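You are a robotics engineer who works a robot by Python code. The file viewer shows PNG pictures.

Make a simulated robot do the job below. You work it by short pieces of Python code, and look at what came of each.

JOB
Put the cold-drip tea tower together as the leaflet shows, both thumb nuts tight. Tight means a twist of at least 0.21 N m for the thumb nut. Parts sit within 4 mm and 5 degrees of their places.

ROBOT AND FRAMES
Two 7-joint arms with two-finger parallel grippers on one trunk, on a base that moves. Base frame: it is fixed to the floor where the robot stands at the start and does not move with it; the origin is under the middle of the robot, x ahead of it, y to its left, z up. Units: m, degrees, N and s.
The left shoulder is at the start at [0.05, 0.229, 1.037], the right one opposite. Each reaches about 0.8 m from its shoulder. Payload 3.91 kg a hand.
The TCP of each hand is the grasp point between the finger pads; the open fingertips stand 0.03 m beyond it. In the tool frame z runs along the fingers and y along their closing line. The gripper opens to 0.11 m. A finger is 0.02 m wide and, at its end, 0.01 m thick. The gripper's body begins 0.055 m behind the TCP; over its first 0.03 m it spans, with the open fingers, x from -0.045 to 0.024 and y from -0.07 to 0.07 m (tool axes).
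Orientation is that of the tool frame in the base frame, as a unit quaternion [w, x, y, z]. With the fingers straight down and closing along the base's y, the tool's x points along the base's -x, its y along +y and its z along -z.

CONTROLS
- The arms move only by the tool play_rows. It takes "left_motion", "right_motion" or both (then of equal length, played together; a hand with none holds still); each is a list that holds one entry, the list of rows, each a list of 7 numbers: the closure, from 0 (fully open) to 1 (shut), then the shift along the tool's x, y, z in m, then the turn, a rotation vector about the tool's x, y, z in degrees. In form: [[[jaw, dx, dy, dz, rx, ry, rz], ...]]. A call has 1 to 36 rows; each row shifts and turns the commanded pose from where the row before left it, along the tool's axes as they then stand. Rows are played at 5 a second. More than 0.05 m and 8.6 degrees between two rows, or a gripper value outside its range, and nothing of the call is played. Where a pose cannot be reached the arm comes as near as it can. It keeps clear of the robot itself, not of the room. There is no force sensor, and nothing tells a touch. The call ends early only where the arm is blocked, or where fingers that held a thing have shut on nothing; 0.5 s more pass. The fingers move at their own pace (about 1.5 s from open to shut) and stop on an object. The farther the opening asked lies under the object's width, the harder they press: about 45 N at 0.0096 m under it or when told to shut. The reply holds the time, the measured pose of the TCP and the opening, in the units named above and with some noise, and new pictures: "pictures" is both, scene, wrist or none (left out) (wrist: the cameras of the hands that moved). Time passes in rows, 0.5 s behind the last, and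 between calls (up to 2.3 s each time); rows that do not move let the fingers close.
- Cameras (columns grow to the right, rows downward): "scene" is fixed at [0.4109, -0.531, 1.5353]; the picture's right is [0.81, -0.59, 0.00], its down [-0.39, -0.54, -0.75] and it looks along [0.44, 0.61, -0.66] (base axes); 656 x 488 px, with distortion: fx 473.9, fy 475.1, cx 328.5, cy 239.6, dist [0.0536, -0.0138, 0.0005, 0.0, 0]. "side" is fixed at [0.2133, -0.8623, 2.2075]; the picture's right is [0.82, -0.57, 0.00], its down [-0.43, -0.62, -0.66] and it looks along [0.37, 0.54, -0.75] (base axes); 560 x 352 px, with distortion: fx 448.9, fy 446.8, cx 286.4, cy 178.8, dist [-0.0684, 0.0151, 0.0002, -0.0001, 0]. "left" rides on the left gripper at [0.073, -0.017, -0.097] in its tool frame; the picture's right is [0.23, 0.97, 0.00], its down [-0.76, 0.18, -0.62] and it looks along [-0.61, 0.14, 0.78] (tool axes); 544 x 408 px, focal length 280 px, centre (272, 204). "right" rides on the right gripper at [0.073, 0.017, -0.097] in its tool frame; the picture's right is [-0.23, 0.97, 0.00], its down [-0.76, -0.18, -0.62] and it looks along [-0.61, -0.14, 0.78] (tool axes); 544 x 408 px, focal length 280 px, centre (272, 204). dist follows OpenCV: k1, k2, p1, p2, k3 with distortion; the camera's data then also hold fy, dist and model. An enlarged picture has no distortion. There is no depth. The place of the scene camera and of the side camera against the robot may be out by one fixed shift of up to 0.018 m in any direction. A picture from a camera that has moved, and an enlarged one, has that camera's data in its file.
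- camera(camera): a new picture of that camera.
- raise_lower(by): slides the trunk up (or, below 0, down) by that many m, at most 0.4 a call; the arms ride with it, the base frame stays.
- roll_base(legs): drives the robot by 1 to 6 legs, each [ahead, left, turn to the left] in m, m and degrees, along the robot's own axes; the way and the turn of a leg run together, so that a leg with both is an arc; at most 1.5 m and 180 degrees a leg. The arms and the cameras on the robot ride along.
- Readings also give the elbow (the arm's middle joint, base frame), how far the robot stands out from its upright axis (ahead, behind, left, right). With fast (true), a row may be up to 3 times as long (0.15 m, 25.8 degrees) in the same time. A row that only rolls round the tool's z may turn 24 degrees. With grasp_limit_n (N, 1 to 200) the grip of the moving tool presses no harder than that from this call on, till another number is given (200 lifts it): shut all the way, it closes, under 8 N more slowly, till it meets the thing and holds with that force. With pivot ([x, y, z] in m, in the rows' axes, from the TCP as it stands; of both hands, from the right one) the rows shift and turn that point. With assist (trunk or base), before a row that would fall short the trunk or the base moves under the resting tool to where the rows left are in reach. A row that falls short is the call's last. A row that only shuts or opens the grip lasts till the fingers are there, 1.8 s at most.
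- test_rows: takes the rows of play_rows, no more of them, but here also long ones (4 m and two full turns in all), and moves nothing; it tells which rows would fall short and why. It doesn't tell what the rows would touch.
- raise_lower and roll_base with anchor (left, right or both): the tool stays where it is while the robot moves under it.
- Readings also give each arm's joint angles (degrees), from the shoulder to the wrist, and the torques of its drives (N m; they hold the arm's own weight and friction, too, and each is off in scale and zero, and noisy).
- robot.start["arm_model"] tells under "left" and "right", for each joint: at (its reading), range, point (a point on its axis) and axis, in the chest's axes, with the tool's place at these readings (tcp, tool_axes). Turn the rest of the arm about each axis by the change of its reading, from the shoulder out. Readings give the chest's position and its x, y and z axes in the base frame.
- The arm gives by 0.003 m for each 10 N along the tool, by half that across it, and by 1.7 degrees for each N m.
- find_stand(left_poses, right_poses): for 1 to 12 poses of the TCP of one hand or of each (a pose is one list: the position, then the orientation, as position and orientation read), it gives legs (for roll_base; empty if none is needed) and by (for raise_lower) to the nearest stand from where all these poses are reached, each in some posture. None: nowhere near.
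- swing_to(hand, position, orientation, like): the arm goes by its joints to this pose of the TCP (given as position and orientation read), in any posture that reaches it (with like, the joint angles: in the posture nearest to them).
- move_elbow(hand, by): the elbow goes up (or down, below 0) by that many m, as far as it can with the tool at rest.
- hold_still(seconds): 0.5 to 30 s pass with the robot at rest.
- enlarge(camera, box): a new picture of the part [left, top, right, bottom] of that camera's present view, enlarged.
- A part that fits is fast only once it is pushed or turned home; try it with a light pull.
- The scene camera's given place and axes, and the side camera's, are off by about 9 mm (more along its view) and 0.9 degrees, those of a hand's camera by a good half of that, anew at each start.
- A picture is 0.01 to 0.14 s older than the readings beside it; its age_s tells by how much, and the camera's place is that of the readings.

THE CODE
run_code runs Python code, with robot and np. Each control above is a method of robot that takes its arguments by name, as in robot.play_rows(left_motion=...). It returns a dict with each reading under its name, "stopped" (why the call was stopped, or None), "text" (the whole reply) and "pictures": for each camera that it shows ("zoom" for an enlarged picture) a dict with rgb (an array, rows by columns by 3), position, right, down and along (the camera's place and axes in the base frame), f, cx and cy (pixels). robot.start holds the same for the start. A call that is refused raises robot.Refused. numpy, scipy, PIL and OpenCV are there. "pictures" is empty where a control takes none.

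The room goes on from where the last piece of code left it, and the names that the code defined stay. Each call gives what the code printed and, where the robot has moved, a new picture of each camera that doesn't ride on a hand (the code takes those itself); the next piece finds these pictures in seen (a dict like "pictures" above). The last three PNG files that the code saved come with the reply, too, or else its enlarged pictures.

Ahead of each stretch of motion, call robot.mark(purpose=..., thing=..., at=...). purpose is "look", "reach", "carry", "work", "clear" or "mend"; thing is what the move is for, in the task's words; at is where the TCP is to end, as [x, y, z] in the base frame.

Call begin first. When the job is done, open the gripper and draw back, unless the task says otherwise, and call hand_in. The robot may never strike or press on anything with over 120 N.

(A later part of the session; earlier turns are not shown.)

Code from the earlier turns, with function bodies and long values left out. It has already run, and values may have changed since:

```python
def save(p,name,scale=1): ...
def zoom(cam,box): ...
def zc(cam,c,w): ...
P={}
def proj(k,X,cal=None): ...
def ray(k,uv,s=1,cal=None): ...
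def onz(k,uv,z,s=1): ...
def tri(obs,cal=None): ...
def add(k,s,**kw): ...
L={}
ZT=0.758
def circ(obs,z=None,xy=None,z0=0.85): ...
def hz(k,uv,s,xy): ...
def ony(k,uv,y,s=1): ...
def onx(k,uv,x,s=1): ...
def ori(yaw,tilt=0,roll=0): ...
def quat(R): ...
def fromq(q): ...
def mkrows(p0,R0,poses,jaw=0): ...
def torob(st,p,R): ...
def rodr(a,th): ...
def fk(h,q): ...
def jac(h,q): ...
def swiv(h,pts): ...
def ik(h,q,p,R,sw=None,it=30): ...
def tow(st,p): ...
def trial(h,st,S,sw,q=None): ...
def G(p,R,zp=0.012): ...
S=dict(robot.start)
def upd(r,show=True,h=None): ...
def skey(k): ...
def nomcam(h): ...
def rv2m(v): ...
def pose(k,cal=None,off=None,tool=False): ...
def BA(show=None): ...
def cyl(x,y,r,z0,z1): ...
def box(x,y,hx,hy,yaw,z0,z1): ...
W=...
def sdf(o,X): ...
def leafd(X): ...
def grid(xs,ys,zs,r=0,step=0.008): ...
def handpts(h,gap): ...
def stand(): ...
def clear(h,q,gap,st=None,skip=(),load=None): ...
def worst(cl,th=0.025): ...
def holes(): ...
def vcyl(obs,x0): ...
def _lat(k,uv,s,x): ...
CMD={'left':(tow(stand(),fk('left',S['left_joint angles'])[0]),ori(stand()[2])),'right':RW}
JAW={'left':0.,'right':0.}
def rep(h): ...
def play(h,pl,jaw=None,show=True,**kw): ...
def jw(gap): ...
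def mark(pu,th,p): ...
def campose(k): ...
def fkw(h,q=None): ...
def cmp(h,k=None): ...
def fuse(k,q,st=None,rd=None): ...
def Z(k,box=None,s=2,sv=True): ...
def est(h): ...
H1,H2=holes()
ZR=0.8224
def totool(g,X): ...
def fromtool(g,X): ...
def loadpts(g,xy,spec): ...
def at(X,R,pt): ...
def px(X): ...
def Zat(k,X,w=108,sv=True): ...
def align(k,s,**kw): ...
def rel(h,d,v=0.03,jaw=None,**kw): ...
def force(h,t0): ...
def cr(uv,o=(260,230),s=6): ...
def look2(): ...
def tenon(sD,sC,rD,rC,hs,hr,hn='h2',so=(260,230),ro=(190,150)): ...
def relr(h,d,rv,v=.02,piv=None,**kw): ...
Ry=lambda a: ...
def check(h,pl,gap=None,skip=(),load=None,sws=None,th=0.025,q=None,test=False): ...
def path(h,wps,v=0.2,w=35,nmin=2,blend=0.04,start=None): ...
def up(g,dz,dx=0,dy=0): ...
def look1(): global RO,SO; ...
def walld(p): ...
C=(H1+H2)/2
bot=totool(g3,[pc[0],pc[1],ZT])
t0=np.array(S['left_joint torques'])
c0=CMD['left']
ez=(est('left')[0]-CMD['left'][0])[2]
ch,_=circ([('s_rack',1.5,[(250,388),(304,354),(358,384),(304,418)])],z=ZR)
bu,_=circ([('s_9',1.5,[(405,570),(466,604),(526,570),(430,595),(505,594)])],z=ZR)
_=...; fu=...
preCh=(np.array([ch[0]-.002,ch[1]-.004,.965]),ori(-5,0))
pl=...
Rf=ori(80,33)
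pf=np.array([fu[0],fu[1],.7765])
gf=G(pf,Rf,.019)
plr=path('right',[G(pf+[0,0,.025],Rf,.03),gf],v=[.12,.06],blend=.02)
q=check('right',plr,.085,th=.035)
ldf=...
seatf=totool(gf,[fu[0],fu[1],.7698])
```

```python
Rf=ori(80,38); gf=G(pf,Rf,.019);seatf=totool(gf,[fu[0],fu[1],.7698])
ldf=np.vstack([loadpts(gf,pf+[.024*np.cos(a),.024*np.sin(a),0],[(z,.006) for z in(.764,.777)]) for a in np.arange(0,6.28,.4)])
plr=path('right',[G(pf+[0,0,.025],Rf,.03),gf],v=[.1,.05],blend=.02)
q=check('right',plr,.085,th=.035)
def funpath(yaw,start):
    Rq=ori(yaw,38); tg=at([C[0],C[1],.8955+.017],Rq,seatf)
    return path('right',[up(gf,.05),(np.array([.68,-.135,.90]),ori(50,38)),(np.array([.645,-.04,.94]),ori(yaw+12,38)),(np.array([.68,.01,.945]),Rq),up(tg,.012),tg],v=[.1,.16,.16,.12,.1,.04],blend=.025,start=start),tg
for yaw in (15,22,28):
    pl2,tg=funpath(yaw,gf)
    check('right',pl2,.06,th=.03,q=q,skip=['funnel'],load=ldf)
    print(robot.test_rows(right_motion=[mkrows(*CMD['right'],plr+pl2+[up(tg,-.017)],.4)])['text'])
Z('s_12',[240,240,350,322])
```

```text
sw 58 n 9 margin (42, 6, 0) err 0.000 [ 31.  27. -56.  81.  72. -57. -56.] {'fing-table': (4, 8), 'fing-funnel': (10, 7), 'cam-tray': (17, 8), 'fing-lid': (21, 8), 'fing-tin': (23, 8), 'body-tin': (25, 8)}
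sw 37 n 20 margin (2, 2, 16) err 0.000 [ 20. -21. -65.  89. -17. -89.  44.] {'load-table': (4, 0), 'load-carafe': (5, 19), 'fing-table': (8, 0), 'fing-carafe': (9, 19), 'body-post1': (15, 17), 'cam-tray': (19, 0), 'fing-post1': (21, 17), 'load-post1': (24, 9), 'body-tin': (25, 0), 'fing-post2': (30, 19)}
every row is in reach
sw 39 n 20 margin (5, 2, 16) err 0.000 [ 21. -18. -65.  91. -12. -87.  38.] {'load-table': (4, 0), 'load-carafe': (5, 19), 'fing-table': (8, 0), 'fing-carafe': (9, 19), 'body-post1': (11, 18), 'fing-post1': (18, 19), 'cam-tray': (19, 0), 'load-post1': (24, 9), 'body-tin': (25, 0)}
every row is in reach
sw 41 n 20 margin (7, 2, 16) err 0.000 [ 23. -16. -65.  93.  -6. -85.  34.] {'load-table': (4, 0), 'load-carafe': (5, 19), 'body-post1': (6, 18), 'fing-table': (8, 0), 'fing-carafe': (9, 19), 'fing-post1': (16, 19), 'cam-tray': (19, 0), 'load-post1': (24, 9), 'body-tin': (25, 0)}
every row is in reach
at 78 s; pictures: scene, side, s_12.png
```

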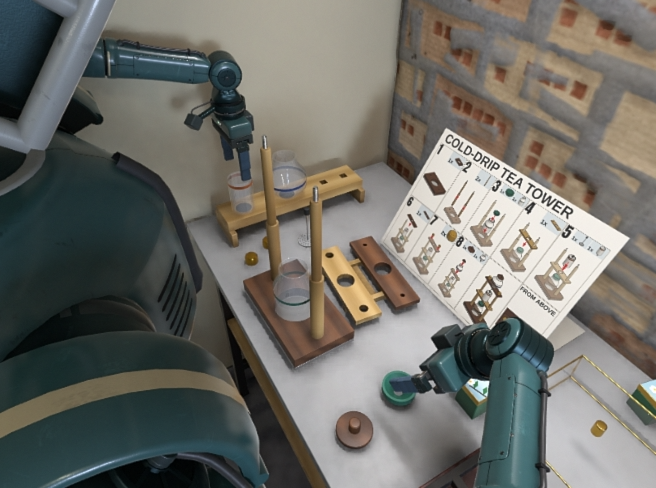

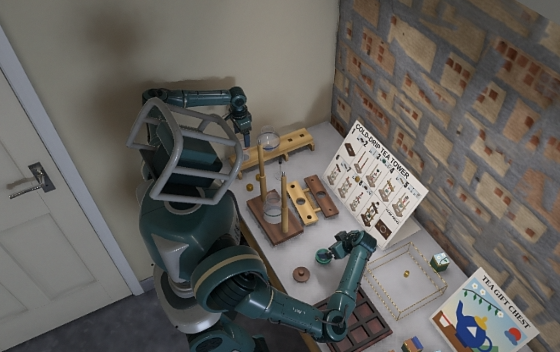

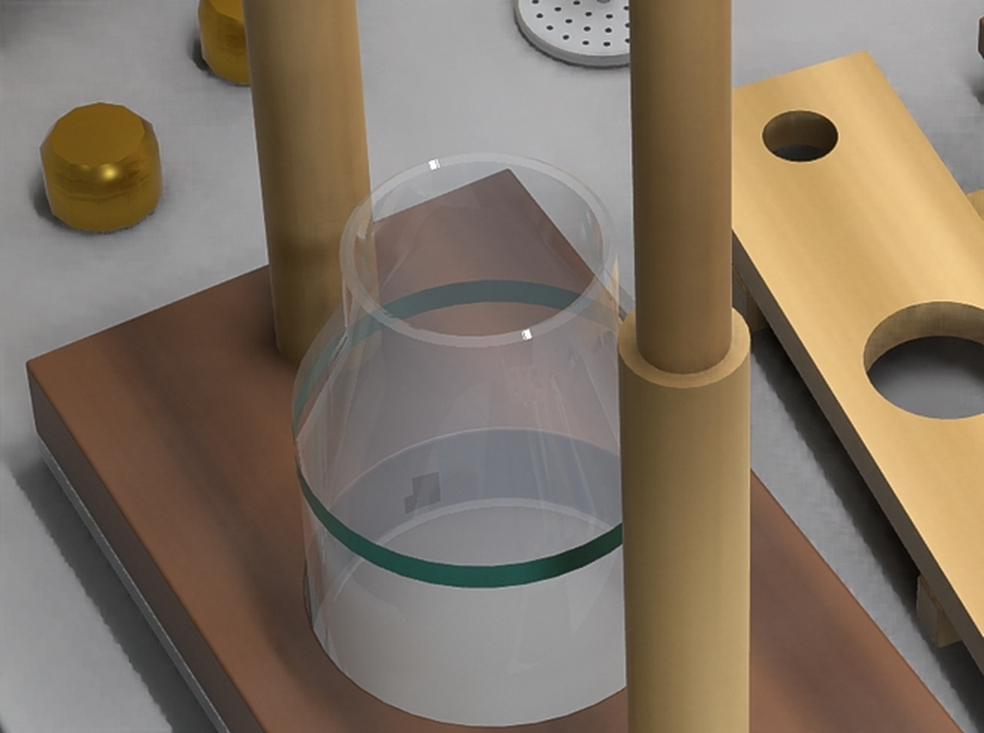

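```python
for z in (.893,.895,.897): print('mouth',circ([('s_12',1.5,[(340,257),(470,151),(614,240),(478,348)])],z=z),circ([('s_12',1.5,[(354,257),(470,162),(600,240),(478,338)])],z=z)[0][3])
tr=[onz('r_1',(370,243),.768,1.5),onz('r_1',(303,38),.768,1.5),onz('r_1',(357,250),.79,1.5),onz('r_1',(293,55),.79,1.5)];print(tr)
print('cam',fromtool(gf,handpts('right',.08)['cam'][0,:3]))
mark('reach','green funnel',gf[0])
play('right',plr[:-3],jw(.085));cmp('right');Z('r_13',s=1.5)
```

```text
mouth (array([0.7399, 0.0276, 0.893 , 0.029 ]), 0.36) 0.025946555778070153
mouth (array([0.7389, 0.0259, 0.895 , 0.0289]), 0.36) 0.025863661583896656
mouth (array([0.7379, 0.0242, 0.897 , 0.0288]), 0.36) 0.02578076738972368
[array([ 0.8237, -0.3773,  0.768 ]), array([ 0.6183, -0.3561,  0.768 ]), array([ 0.8159, -0.3879,  0.79  ]), array([ 0.6256, -0.3642,  0.79  ])]
cam [ 0.7462 -0.3629  0.8261]
right t 80.0 pos [ 0.7857 -0.243   0.8081] err mm [-1.  -1.3 -0. ] deg [ 0.09 -0.11 -0.16] gap 0.085 
  q [31.6, 27.9, -54.8, 83.8, 71.7, -58.3, -54.3] sw 58 tau [10.31, 0.25, 4.16, 4.28, 0.34, 0.23, 0.0] elbow [0.5176, -0.5191, 1.0043] chest z 1.2385
read [-1.  -1.3 -0. ] [ 0.09 -0.11 -0.16]
fk [-0.2  0.7 -0.9] [ 0.2  -0.13 -0.02]
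at 80 s; pictures: scene, side, r_13.png
```

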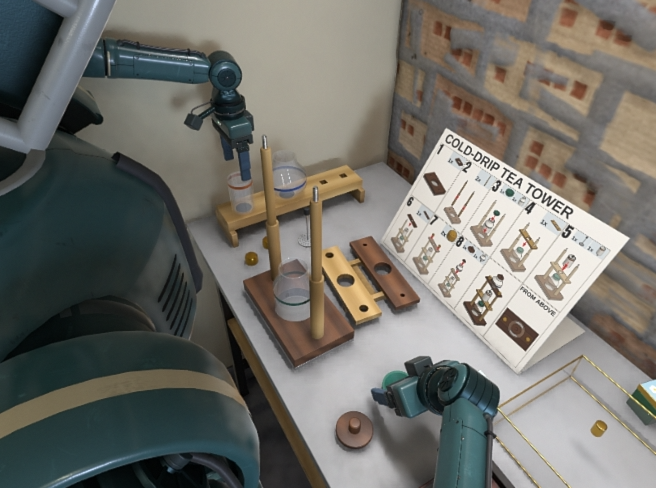

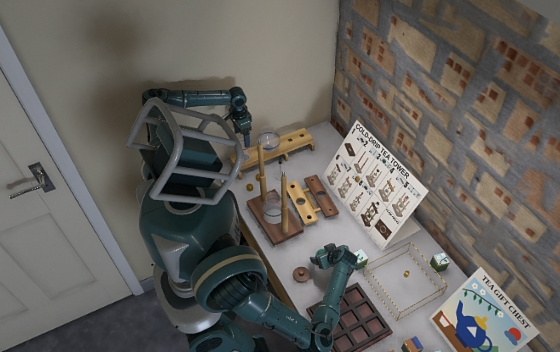

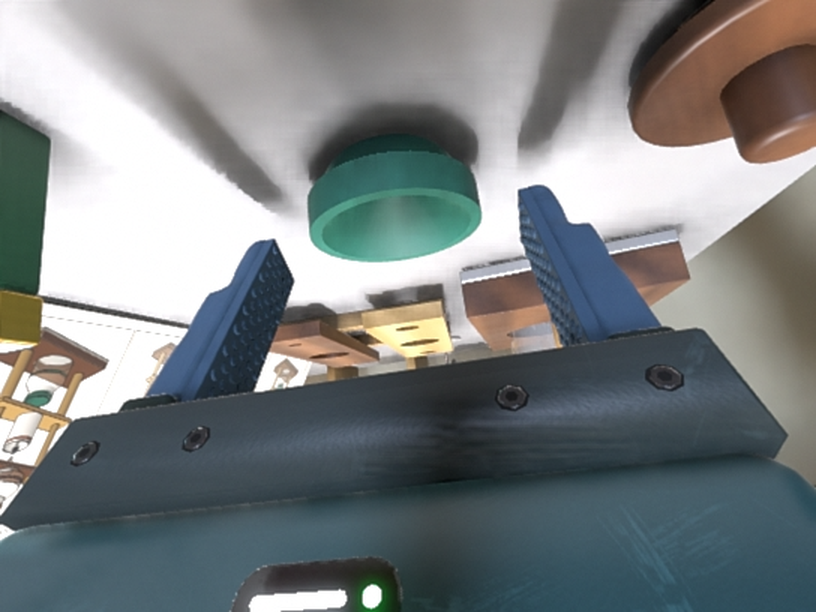

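```python
print(circ([('r_13',1.5,[(310,234),(400,188),(481,210),(375,262)])],z=.7823),'plug',circ([('r_13',1.5,[(333,162),(390,134),(440,148)])],z=ZT))
play('right',path('right',[up(gf,.0005)],v=.05));
play('right',[CMD['right']],1.0,grasp_limit_n=25);cmp('right');g4=est('right');Z('r_14',s=1)
seatf=totool(g4,[fu[0],fu[1],.7698]);seatf[1]=0;print(seatf)
if abs(S['right_finger_gap']-.059)<.003:
    pl2,tg=funpath(16,CMD['right']);check('right',pl2,.06,th=.03,skip=['funnel'],load=ldf)
    mark('carry','green funnel',tg[0]-[0,0,.017])
    play('right',pl2);cmp('right');t0=np.array(S['right_joint torques'])
    Z('r_15',[150,60,390,240]);Z('s_15',[240,225,350,307]);print(fromtool(est('right'),seatf))
```

```text
(array([ 0.7886, -0.226 ,  0.7823,  0.0298]), 0.12) plug (array([ 0.7888, -0.2257,  0.758 ,  0.0208]), 0.0)
right t 81.1 pos [ 0.7866 -0.2377  0.7918] err mm [-0.7  0.7 -0.2] deg [ 0.16 -0.25 -0.03] gap 0.085 
  q [31.0, 26.4, -55.2, 80.7, 71.6, -56.8, -56.5] sw 58 tau [9.58, 0.3, 4.22, 4.11, 0.33, 0.37, -0.01] elbow [0.5191, -0.5089, 0.9992] chest z 1.2385
right t 82.8 pos [ 0.7864 -0.2374  0.7918] err mm [-0.9  1.  -0.2] deg [-0.13 -0.02 -0.14] gap 0.0574 
  q [31.2, 26.3, -55.4, 80.7, 71.3, -57.1, -56.1] sw 58 tau [10.55, 0.05, 3.87, 3.98, 0.36, 0.23, -0.02] elbow [0.5166, -0.511, 0.9972] chest z 1.2385
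read [-0.9  1.  -0.2] [-0.13 -0.02 -0.14]
fk [-0.4  0.9 -1. ] [-0.19 -0.02  0.11]
[0.0045 0.     0.0236]
sw 37 n 20 margin (2, 2, 16) err 0.000 [ 20. -20. -65.  89. -17. -88.  43.] {'load-table': (4, 0), 'load-carafe': (5, 19), 'fing-table': (8, 0), 'fing-carafe': (9, 19), 'body-post1': (14, 18), 'cam-tray': (20, 0), 'fing-post1': (21, 19), 'load-post1': (23, 9), 'body-tin': (25, 0), 'fing-post2': (29, 19)}
right t 87.8 pos [0.7292 0.0232 0.9335] err mm [ 0.1  0.5 -0.4] deg [ 0.14 -0.31 -0.03] gap 0.0574 
  q [34.3, -15.5, -75.7, 89.1, -2.2, -90.5, 57.6] sw 58 tau [7.64, -7.76, 2.97, 4.56, -0.52, 0.42, -0.08] elbow [0.5553, -0.2926, 0.9971] chest z 1.2381
read [ 0.1  0.5 -0.4] [ 0.14 -0.31 -0.03]
fk [0.5 0.6 0.2] [ 0.2  -0.24 -0.05]
[0.7402 0.0263 0.9126]
at 88 s; pictures: scene, side, r_14.png, r_15.png, s_15.png
```

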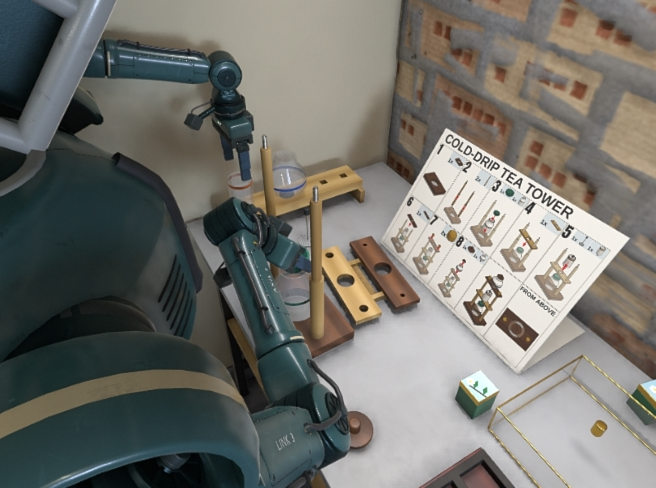

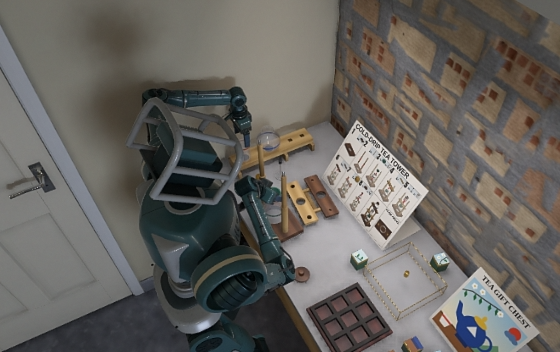

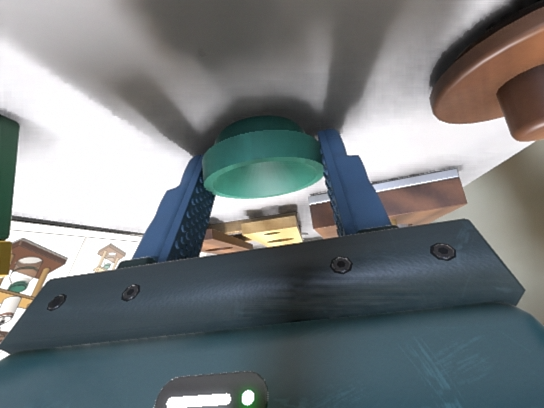

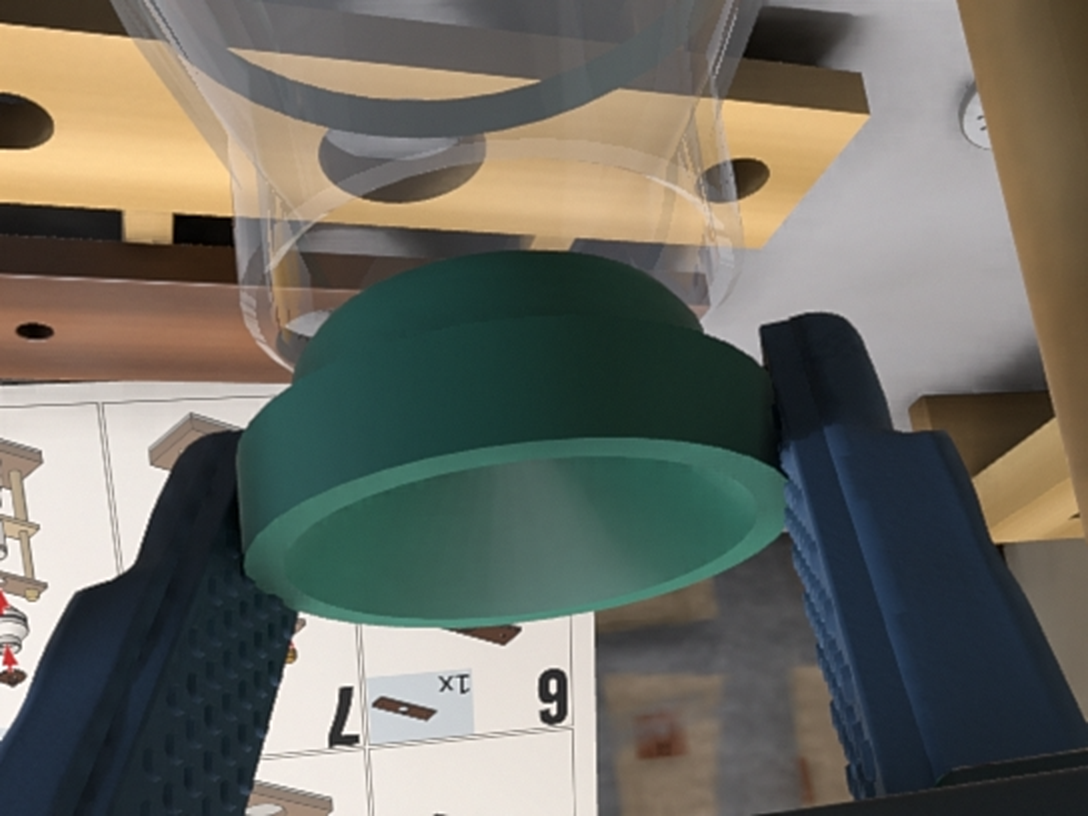

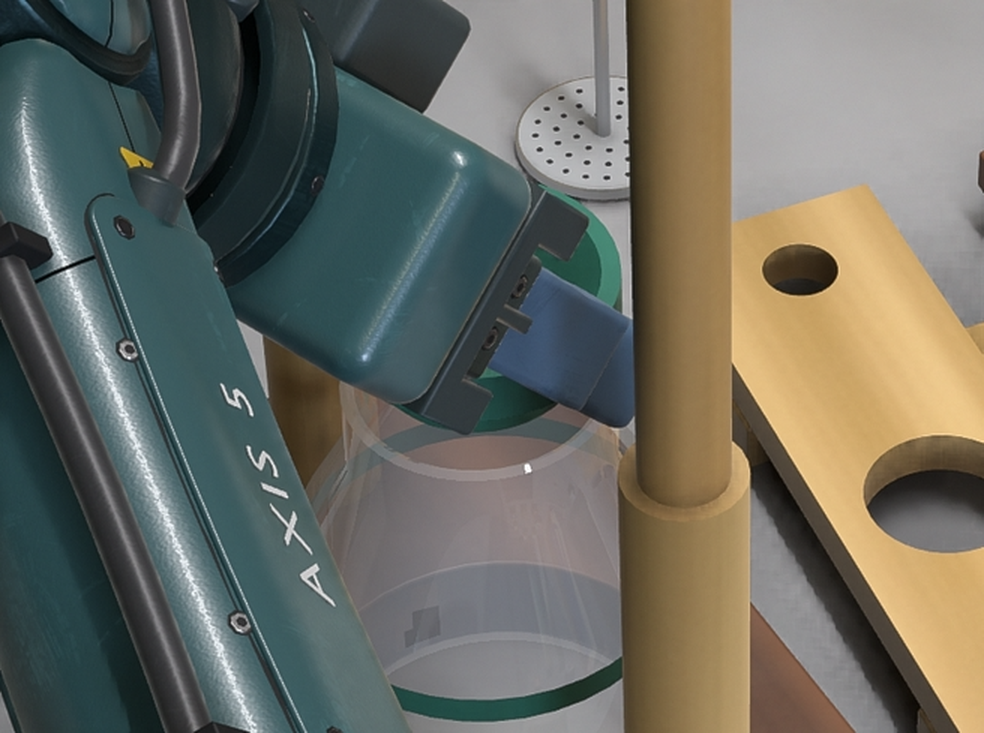

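```python
m,er=circ([('r_15',2,[(240,310),(300,205),(500,140),(660,160),(745,262),(285,372)]),('s_12',1.5,[(340,257),(470,151),(614,240),(478,348)])],z0=.895);print(m,er)
f,er=circ([('r_15',2,[(243,565),(590,437),(786,485),(460,628),(400,463)])],z=.9126+.0125);print(f,er,circ([('r_15',2,[(300,358),(400,278),(530,251),(660,283)])],xy=f[:2],z0=.9))
d=m[:2]-f[:2];print(d)
if np.abs(d).max()<.004:
    c0=CMD['right'];play('right',path('right',[up(c0,-.003,*d),up(c0,-(.9126-m[2])-.0007,*d)],v=.025,blend=.002));cmp('right');print(force('right',t0))
    Z('r_15',[150,60,390,240],s=1.5)
```

```text
[0.7392 0.0262 0.8952 0.0287] 1.19
[0.7412 0.0257 0.9251 0.0302] 0.57 (array([0.7412, 0.0257, 0.9018, 0.0219]), 0.47)
[-0.002   0.0005]
right t 89.5 pos [0.7276 0.0244 0.9247] err mm [0.5 1.2 8.9] deg [ 0.1  -0.8  -0.07] gap 0.0574 
  q [33.4, -15.3, -76.6, 88.1, -3.5, -89.0, 58.3] sw 58 tau [1.9, -2.83, 0.36, -0.49, 1.27, -0.42, 0.05] elbow [0.5532, -0.2938, 0.9929] chest z 1.2382
read [0.5 1.2 8.9] [ 0.1  -0.8  -0.07]
fk [0.9 1.5 8.3] [ 0.19 -0.77 -0.11]
[ -0.6   1.2 -16.4]
at 90 s; pictures: scene, side, r_15.png
```

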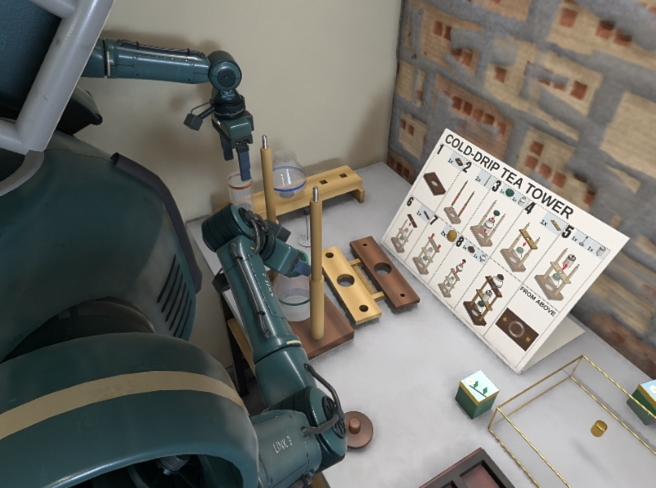

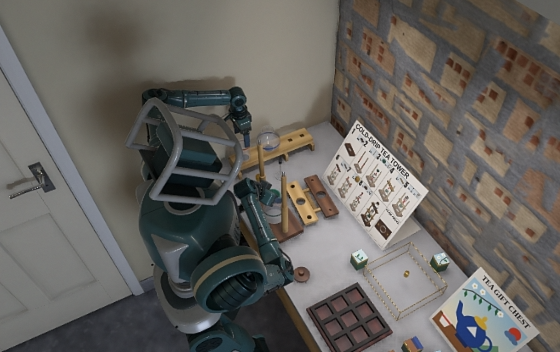

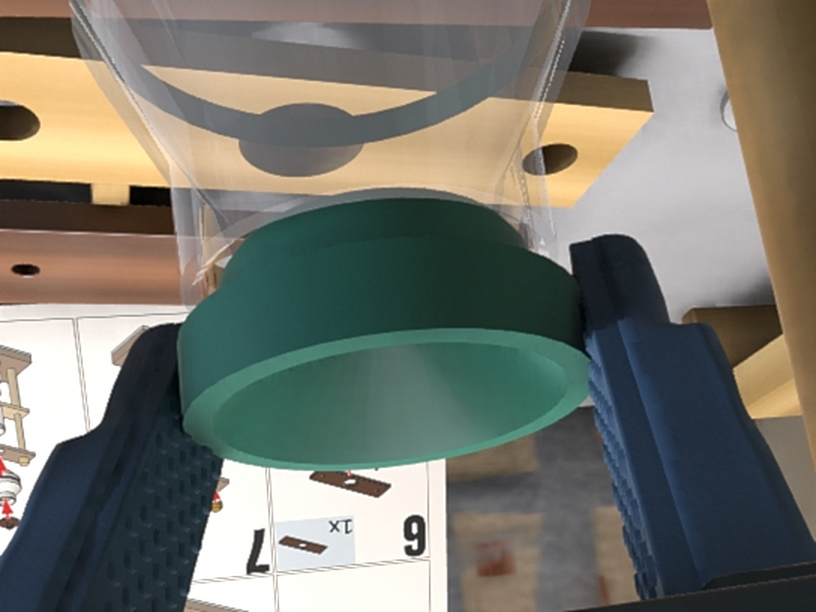

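```python
rel('right',[-.0003,0,.008],v=.03);print(force('right',t0))
mark('clear','green funnel',[.66,-.01,.95])
play('right',[CMD['right']],jw(.074))
Z('r_16',[150,60,390,240],s=1.5);Z('s_16',[240,225,350,307])
```

```text
right t 90.2 pos [0.7279 0.0239 0.925 ] err mm [1.1 0.7 1.2] deg [-0.04 -0.08  0.03] gap 0.0574 
  q [33.4, -15.2, -76.3, 88.4, -2.9, -89.4, 57.9] sw 58 tau [6.84, -6.4, 2.97, 4.07, -0.15, -0.13, -0.01] elbow [0.5532, -0.2938, 0.9929] chest z 1.2377
[-1.9 -2.2 -1.6]
right t 90.9 pos [0.7284 0.0213 0.924 ] err mm [ 1.6 -1.9  0.2] deg [-0.02 -0.19  0.03] gap 0.0742 
  q [33.4, -15.1, -76.3, 88.4, -2.8, -89.4, 57.9] sw 58 tau [7.82, -8.39, 3.15, 4.46, -0.46, 0.35, -0.05] elbow [0.5526, -0.2885, 0.991] chest z 1.238
at 91 s; pictures: scene, side, r_16.png, s_16.png
```

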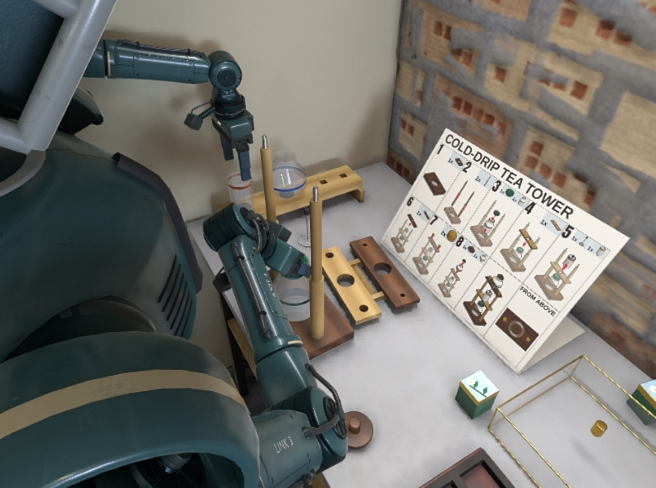

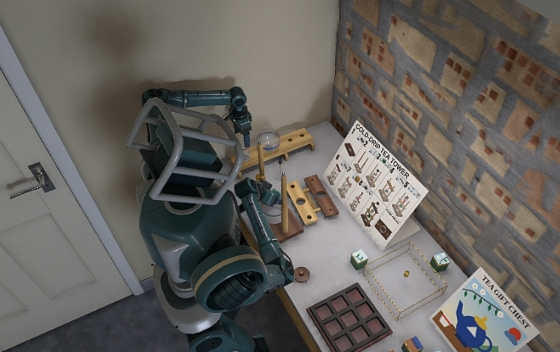

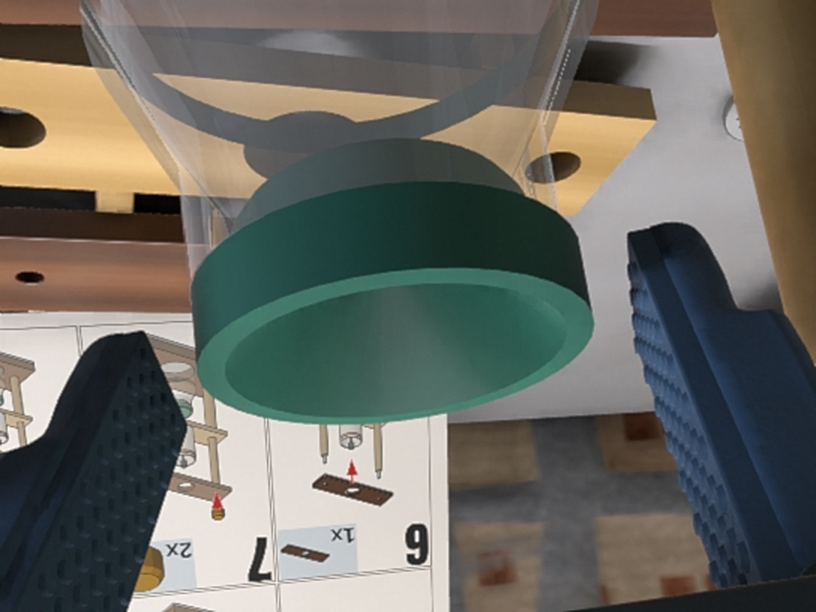

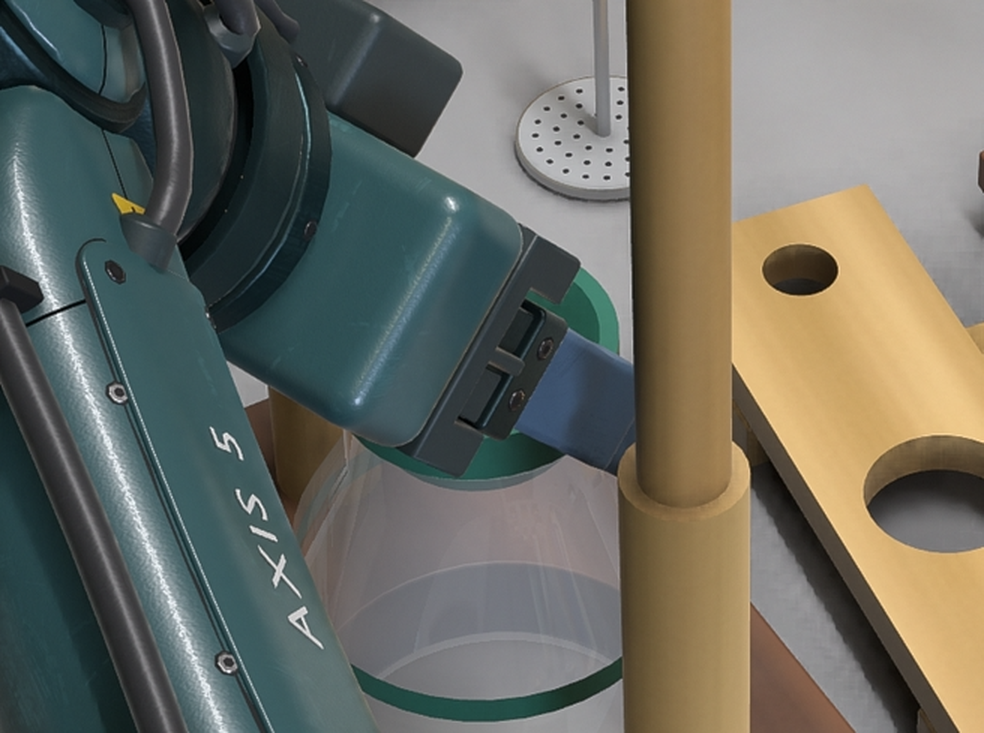

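```python
print('funnel',circ([('r_16',1.5,[(197,372),(440,268),(594,320),(360,423),(300,287)])],z=.9077))
def tray_(k,uv,s,x):
    p=P[k];c,R=pose(k,tool=True);d=R@np.array([(uv[0]/s-p['cx'])/p['f'],(uv[1]/s-p['cy'])/p['f'],1]);return c+d*(x-c[0])/d[0]
for uv in [(210,109),(260,98),(350,97),(440,190),(478,255),(583,257),(650,330),(720,425),(800,490),(1000,715)]: print(uv,np.round(tray_('r_f2',uv,2,.0097)*1000,1),np.round(tray_('r_f2',uv,2,.008)*1000,1))
mcn=(L['m1']+L['m2'])/2; um=(L['m1']-L['m2']);print(np.linalg.norm(um));um/=np.linalg.norm(um);vm=np.array([-um[1],um[0],0]);ym=np.degrees(np.arctan2(um[1],um[0]));print(mcn,ym)
def inm(X): return np.round([(X-L['m2'])@um*1000,(X-L['m2'])@vm*1000],1)
print({n:inm(L[n]) for n in ['mA','mB','mC','mD','bC','bB','tD','tA']})
print([inm(onz('l_1a',uv,.7722,2)) for uv in [(220,265),(254,279),(202,350),(533,383),(565,395)]])
```

```text
funnel (array([0.7349, 0.0267, 0.9077, 0.0284]), 0.5)
(210, 109) [ 9.7 55.1 29.8] [ 8.  56.  33.4]
(260, 98) [ 9.7 58.6 30. ] [ 8.  59.6 33.5]
(350, 97) [ 9.7 64.  27.4] [ 8.  65.1 30.8]
(440, 190) [ 9.7 64.7 12.1] [ 8.  65.8 15.1]
(478, 255) [ 9.7 63.9  3.5] [ 8.  65.   6.3]
(583, 257) [ 9.7 68.9  1.1] [ 8.  70.2  3.8]
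(650, 330) [ 9.7 68.9 -7.6] [ 8.  70.2 -5.1]
(720, 425) [  9.7  68.2 -17.3] [  8.   69.5 -15. ]
(800, 490) [  9.7  69.  -23.5] [  8.   70.3 -21.4]
(1000, 715) [  9.7  68.8 -40.3] [  8.   70.1 -38.7]
0.1699223722338126
[0.8663 0.0259 0.7841] 77.84251685770901
{'mA': array([192.7,  28.8]), 'mB': array([192.4, -28.9]), 'mC': array([-22.9, -28.9]), 'mD': array([-23.2,  28.9]), 'bC': array([-47. ,  44.8]), 'bB': array([180.1,  74.5]), 'tD': array([-22.6, -61.4]), 'tA': array([192.3, -61.3])}
[array([ 24.2, -32.7]), array([ 35.6, -33.1]), array([ 24.2, -60.6]), array([133.7, -33.4]), array([145.7, -33.4])]
at 91 s; pictures: none, as the robot has not moved
```

```python
W['funnel']=[cyl(C[0],C[1],.03,.88,.908)]
W['base']=[box(C[0],C[1],.065,.115,-4.8,ZT,.7923)];W['shelf']=[box(mcn[0],mcn[1],.029,.108,ym-90,.772,.7842)]
tcn=(L['t1']+L['t2'])/2;W['top']=[box(tcn[0],tcn[1],.029,.108,ym-90,.772,.7842)]
W['rails']=[box(*(L['m2']+um*a-vm*.045)[:2],.079,.006,ym-90,ZT,.772) for a in(.03,.14)]
Rs=ori(ym,52); ps=L['m2']+um*.013;ps[2]=.779; gs=G(ps,Rs,.02); pre=up(gs,.035,-.002,-.01)
pl=path('right',[(np.array([.68,.012,.955]),ori(16,38)),(np.array([.645,-.04,.94]),ori(28,38)),(np.array([.67,-.15,.91]),ori(50,40)),(np.array([.80,-.145,.875]),ori(74,50)),pre],v=[.09,.13,.16,.16,.1],blend=.02)
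q=check('right',pl,.074,th=.03);check('right',path('right',[gs],start=pre),.063,th=.02,q=q)
mark('reach','light shelf',gs[0])
play('right',pl,[jw(.074)]*8+[jw(.063)]*(len(pl)-8));cmp('right')
Z('r_17',[130,30,430,255]);Z('s_17',[240,225,350,307])
```

```text
sw 79 n 22 margin (8, 2, 0) err 0.000 [ 50.   7. -81.  59.  99. -34. -59.] {'fing-funnel': (6, 1), 'fing-carafe': (7, 0), 'fing-base': (9, 21), 'fing-post1': (15, 0), 'body-post1': (16, 0), 'fing-shelf': (18, 21), 'fing-top': (21, 21), 'fing-post2': (24, 0)}
sw 74 n 2 margin (24, 2, 1) err 0.000 [ 47.   1. -78.  47. 103. -34. -70.] {'fing-base': (1, 1), 'fing-shelf': (2, 0), 'fing-rails': (4, 1), 'fing-table': (7, 1), 'fing-top': (14, 1), 'cam-table': (14, 1), 'body-base': (18, 1)}
right t 95.7 pos [ 0.8452 -0.0702  0.8254] err mm [-0.6 -0.3 -0.9] deg [-0.04  0.29  0.11] gap 0.0645 
  q [49.3, 6.7, -79.0, 58.9, 96.7, -34.8, -58.8] sw 76 tau [12.04, -2.97, 4.81, 3.4, 0.33, 0.47, 0.01] elbow [0.6122, -0.4146, 1.0394] chest z 1.2379
read [-0.6 -0.3 -0.9] [-0.04  0.29  0.11]
fk [-0.6  0.1 -0.2] [0.   0.17 0.07]
at 96 s; pictures: scene, side, r_17.png, s_17.png
```

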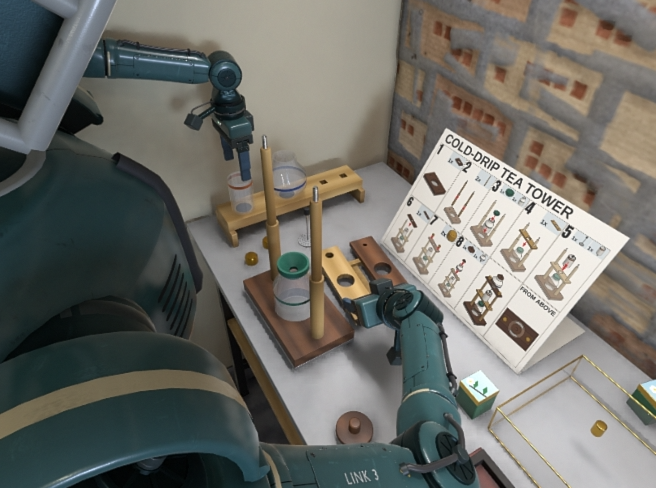

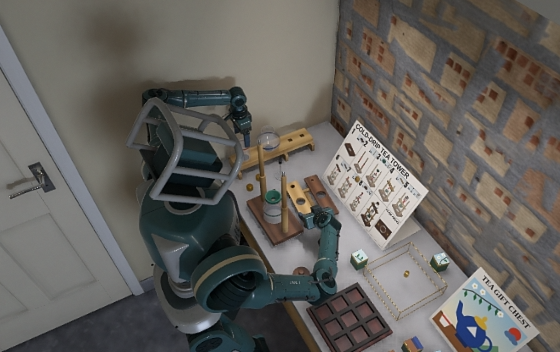

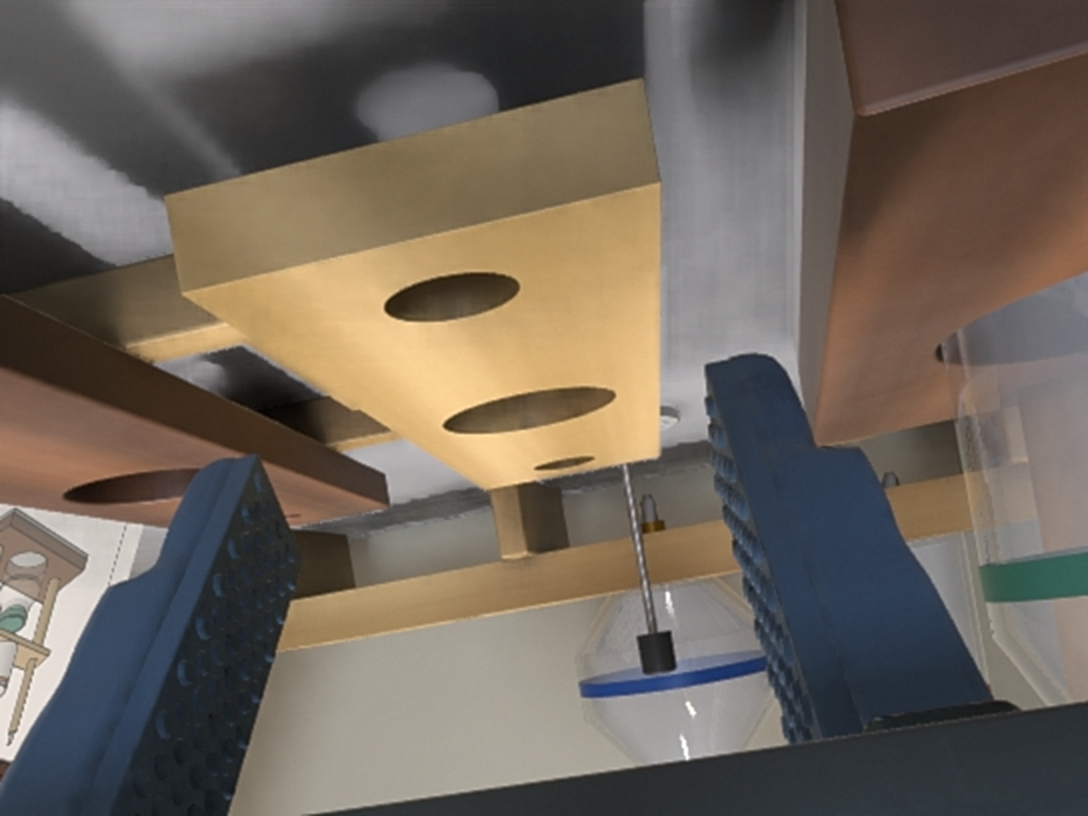

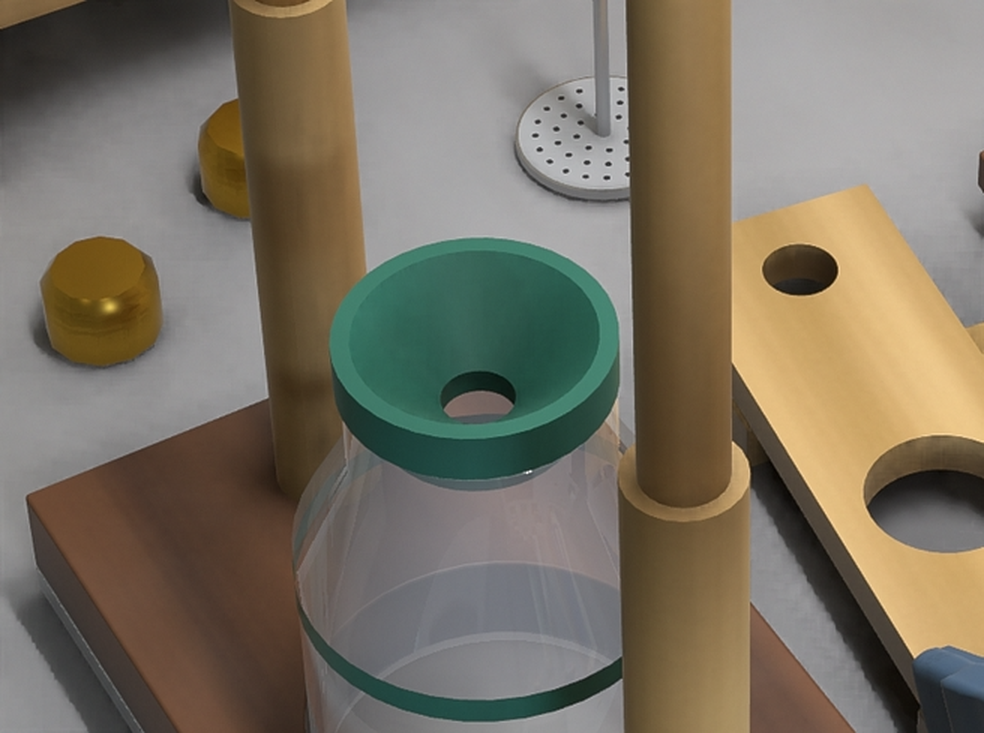

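```python
print('funnel',circ([('r_16',1.5,[(197,372),(440,268),(594,320),(360,423),(300,287)]),('s_17',1.5,[(330,345),(480,237),(620,335),(476,439)])],z0=.907))
for n,uv in dict(mC=(182,293),mD=(661,181),mA=(660,457),mB=(487,490),m2=(452,297),m1=(564.5,463),bC=(856,116),bB=(816,446),tA=(389,507)).items():
    print(n,np.round(proj('r_17',L[n])*2-uv,1),hz('r_17',uv,2,L[n]),round(L[n][2],4))
print('spouts',hz('r_17',(647,494),2,bu),hz('r_17',(890,473),2,ch),hz('r_17',(657,633),2,L['filt']),hz('r_17',(659,672),2,L['filt']))
```

```text
funnel (array([0.7403, 0.0277, 0.9056, 0.0298]), 0.65)
mC [-9.8 -6.4] (0.7849, -0.001) 0.7841
mD [-3.5 -8.8] (0.7851, -0.0002) 0.7841
mA [-3.9 -3.4] (0.7854, -0.001) 0.7841
mB [-5.7 -2.7] (0.7852, -0.0017) 0.784
m2 [-4.9 -4.6] (0.7849, -0.0006) 0.7841
m1 [-3.1 -1.7] (0.7848, -0.0008) 0.7841
bC [  3.4 -11.2] (0.7929, 0.0004) 0.7921
bB [-5.  -1.5] (0.7929, -0.0013) 0.7921
tA [-2.  -1.9] (0.7846, -0.0006) 0.7839
spouts (0.7768, -0.0018) (0.7898, -0.0013) (0.8431, -0.0019) (0.8582, -0.0001)
at 96 s; pictures: none, as the robot has not moved
```

```python
t0=np.array(S['right_joint torques'])
g_=(gs[0]-vm*.0015+[0,0,.0008],Rs)
play('right',path('right',[up(g_,.02),g_],v=[.05,.03],blend=.003));cmp('right');F=force('right',t0);print(F)
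if (est('right')[0]-g_[0])[2]<.001:
    play('right',[up(gs,.0008)],JAW['right'],show=False) if False else None
    play('right',[up(gs,.0008)]*6,1.0,grasp_limit_n=200);cmp('right');g5=est('right')
Z('r_18',[130,80,430,305])
```

```text
right t 97.5 pos [ 0.8476 -0.0608  0.7923] err mm [-1.7 -0.6  0.2] deg [ 0.06  0.24 -0.01] gap 0.0645 
  q [45.9, 0.5, -75.2, 47.0, 100.0, -35.7, -70.0] sw 71 tau [12.03, -3.68, 3.91, 3.5, 0.43, 0.33, -0.04] elbow [0.6017, -0.3817, 1.0246] chest z 1.2379
read [-1.7 -0.6  0.2] [ 0.06  0.24 -0.01]
fk [-0.5  0.1 -0.6] [ 0.02  0.17 -0.05]
[-0.7  1.  -0.4]
right t 98.8 pos [ 0.8472 -0.0605  0.7924] err mm [-0.6 -0.6  0.3] deg [-0.02  0.17 -0.04] gap 0.0571 
  q [45.9, 0.5, -75.2, 47.1, 99.9, -35.7, -69.9] sw 71 tau [12.21, -3.54, 3.74, 3.07, 0.41, 0.29, -0.02] elbow [0.6017, -0.3817, 1.0246] chest z 1.2379
read [-0.6 -0.6  0.3] [-0.02  0.17 -0.04]
fk [ 0.8  0.2 -0.2] [ 0.03  0.15 -0.01]
at 99 s; pictures: scene, side, r_18.png
```

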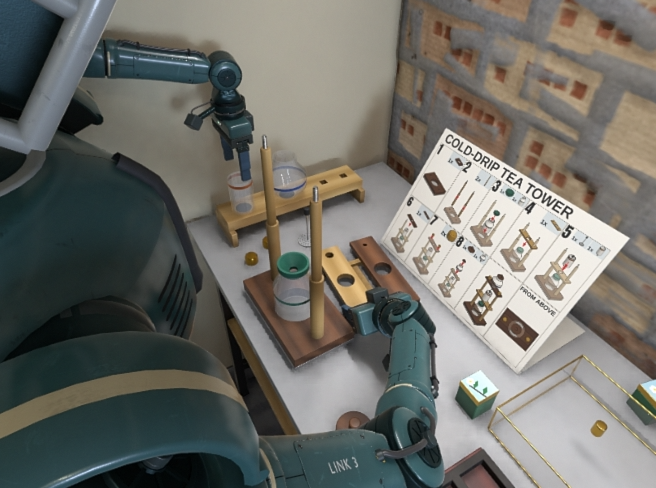

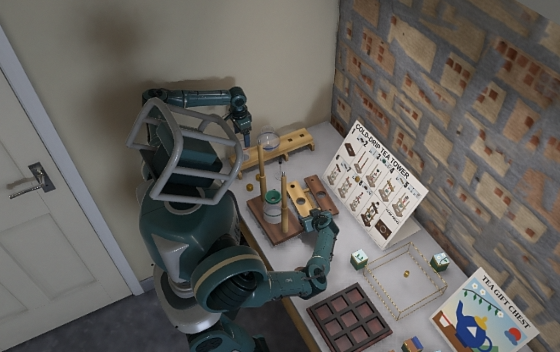

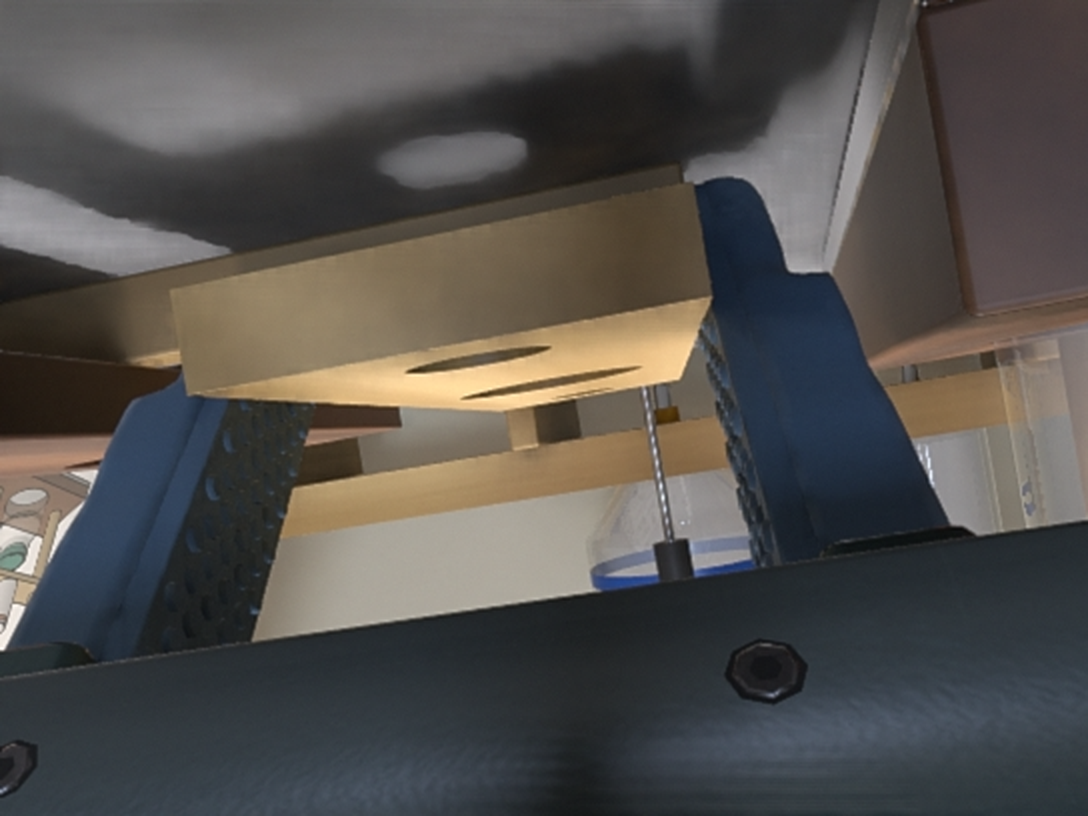

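```python
ZS=1.1283
yb=np.degrees(np.arctan2(*(H1-H2)[[1,0]]));ub=(H1-H2)/np.linalg.norm(H1-H2);vb=np.array([-ub[1],ub[0],0])
m2t=totool(g5,L['m2']);m1t=totool(g5,L['m1']);print(m2t,m1t);m2t[1]=m1t[1]=0
Rq=ori(yb,52); tg=at([H2[0],H2[1],ZS+.012+.005],Rq,m2t)
mark('carry','light shelf',tg[0]-[0,0,.191])
rel('right',[.002,0,.04],v=.06);cmp('right')
Z('r_19',[130,80,430,305])
```

```text
[0.0046 0.0004 0.0069] [-0.1001  0.0005  0.1408]
right t 100.6 pos [ 0.85   -0.0596  0.8315] err mm [ 0.2  0.3 -0.6] deg [ 0.1  -0.13 -0.18] gap 0.0571 
  q [50.8, 4.9, -80.5, 57.2, 98.0, -33.9, -58.4] sw 78 tau [12.47, -3.7, 4.67, 3.56, 0.41, 0.53, 0.02] elbow [0.617, -0.4083, 1.0375] chest z 1.2376
read [ 0.2  0.3 -0.6] [ 0.1  -0.13 -0.18]
fk [ 0.4  1.2 -0.6] [ 0.12 -0.09 -0.1 ]
at 101 s; pictures: scene, side, r_19.png
```

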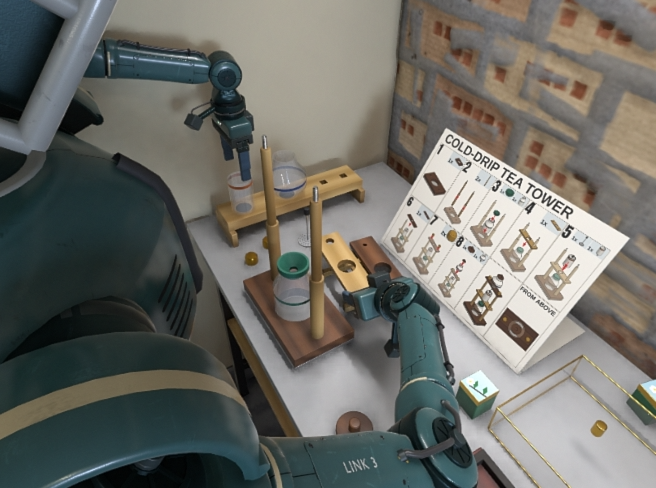

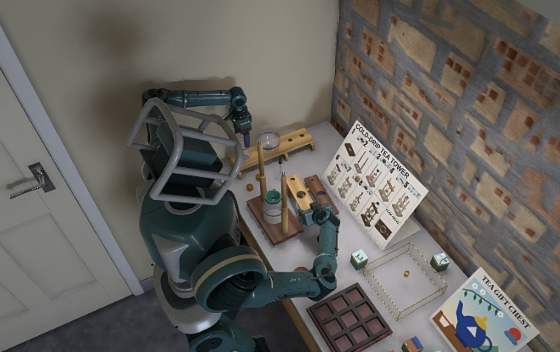

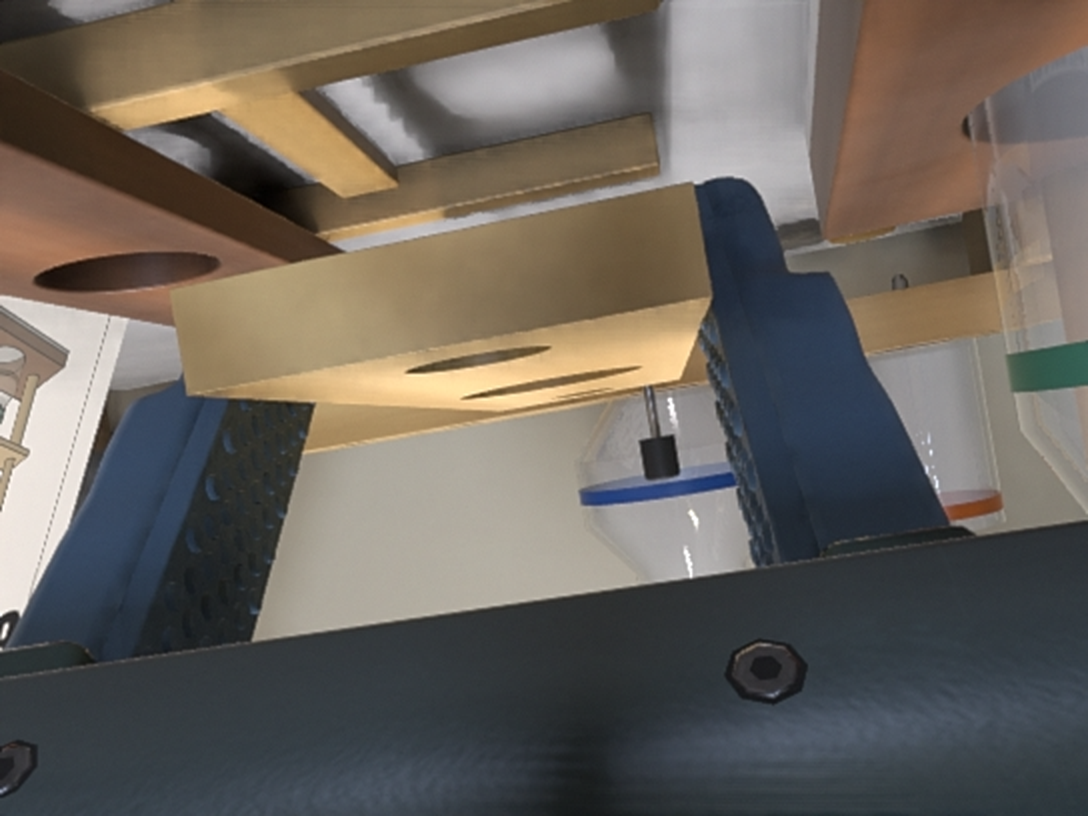

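```python
lds=np.array([list(totool(g5,L['m2']+um*a+vm*b-[0,0,.006]))+[.006] for a in np.linspace(-.017,.187,20) for b in(-.023,.023)])
tg=at([H2[0],H2[1],1.1043+.003+.012],Rq,m2t)
pl=path('right',[(np.array([.835,-.065,1.15]),ori(82,52)),up(tg,.05,.06),up(tg,.04),tg],v=[.18,.14,.1,.035],blend=.02)
check('right',pl,.058,skip=['shelf'],load=lds,th=.03,test=True)
play('right',pl);cmp('right');t0=np.array(S['right_joint torques']);e=est('right');print(fromtool(e,m2t)-H2,fromtool(e,m1t)-H1)
Z('r_20',[190,60,390,210]);Zat('s_20a',[H2[0],H2[1],1.12]);Zat('s_20b',[H1[0],H1[1],1.12])
```

```text
sw 96 n 22 margin (29, 2, 0) err 0.000 [ 82.  22. -80. 110.  89. -47.  -5.] {'load-post2': (8, 21), 'load-post1': (8, 19), 'fing-post1': (18, 13), 'fing-base': (26, 0)}
every row is in reach
right t 105.7 pos [ 0.7345 -0.0612  1.1263] err mm [ 2.1  0.2 -0.9] deg [ 0.41  0.01 -0.06] gap 0.0571 
  q [80.7, 21.5, -79.1, 110.3, 88.6, -47.8, -5.2] sw 95 tau [12.34, -0.78, 7.17, 0.17, 0.13, 0.95, -0.04] elbow [0.6534, -0.4978, 1.196] chest z 1.2378
read [ 2.1  0.2 -0.9] [ 0.41  0.01 -0.06]
fk [ 0.4  0.9 -0.8] [0.3  0.02 0.  ]
[0.0009 0.0008 0.3263] [0.0009 0.0012 0.3273]
at 106 s; pictures: scene, side, r_20.png, s_20a.png, s_20b.png
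```

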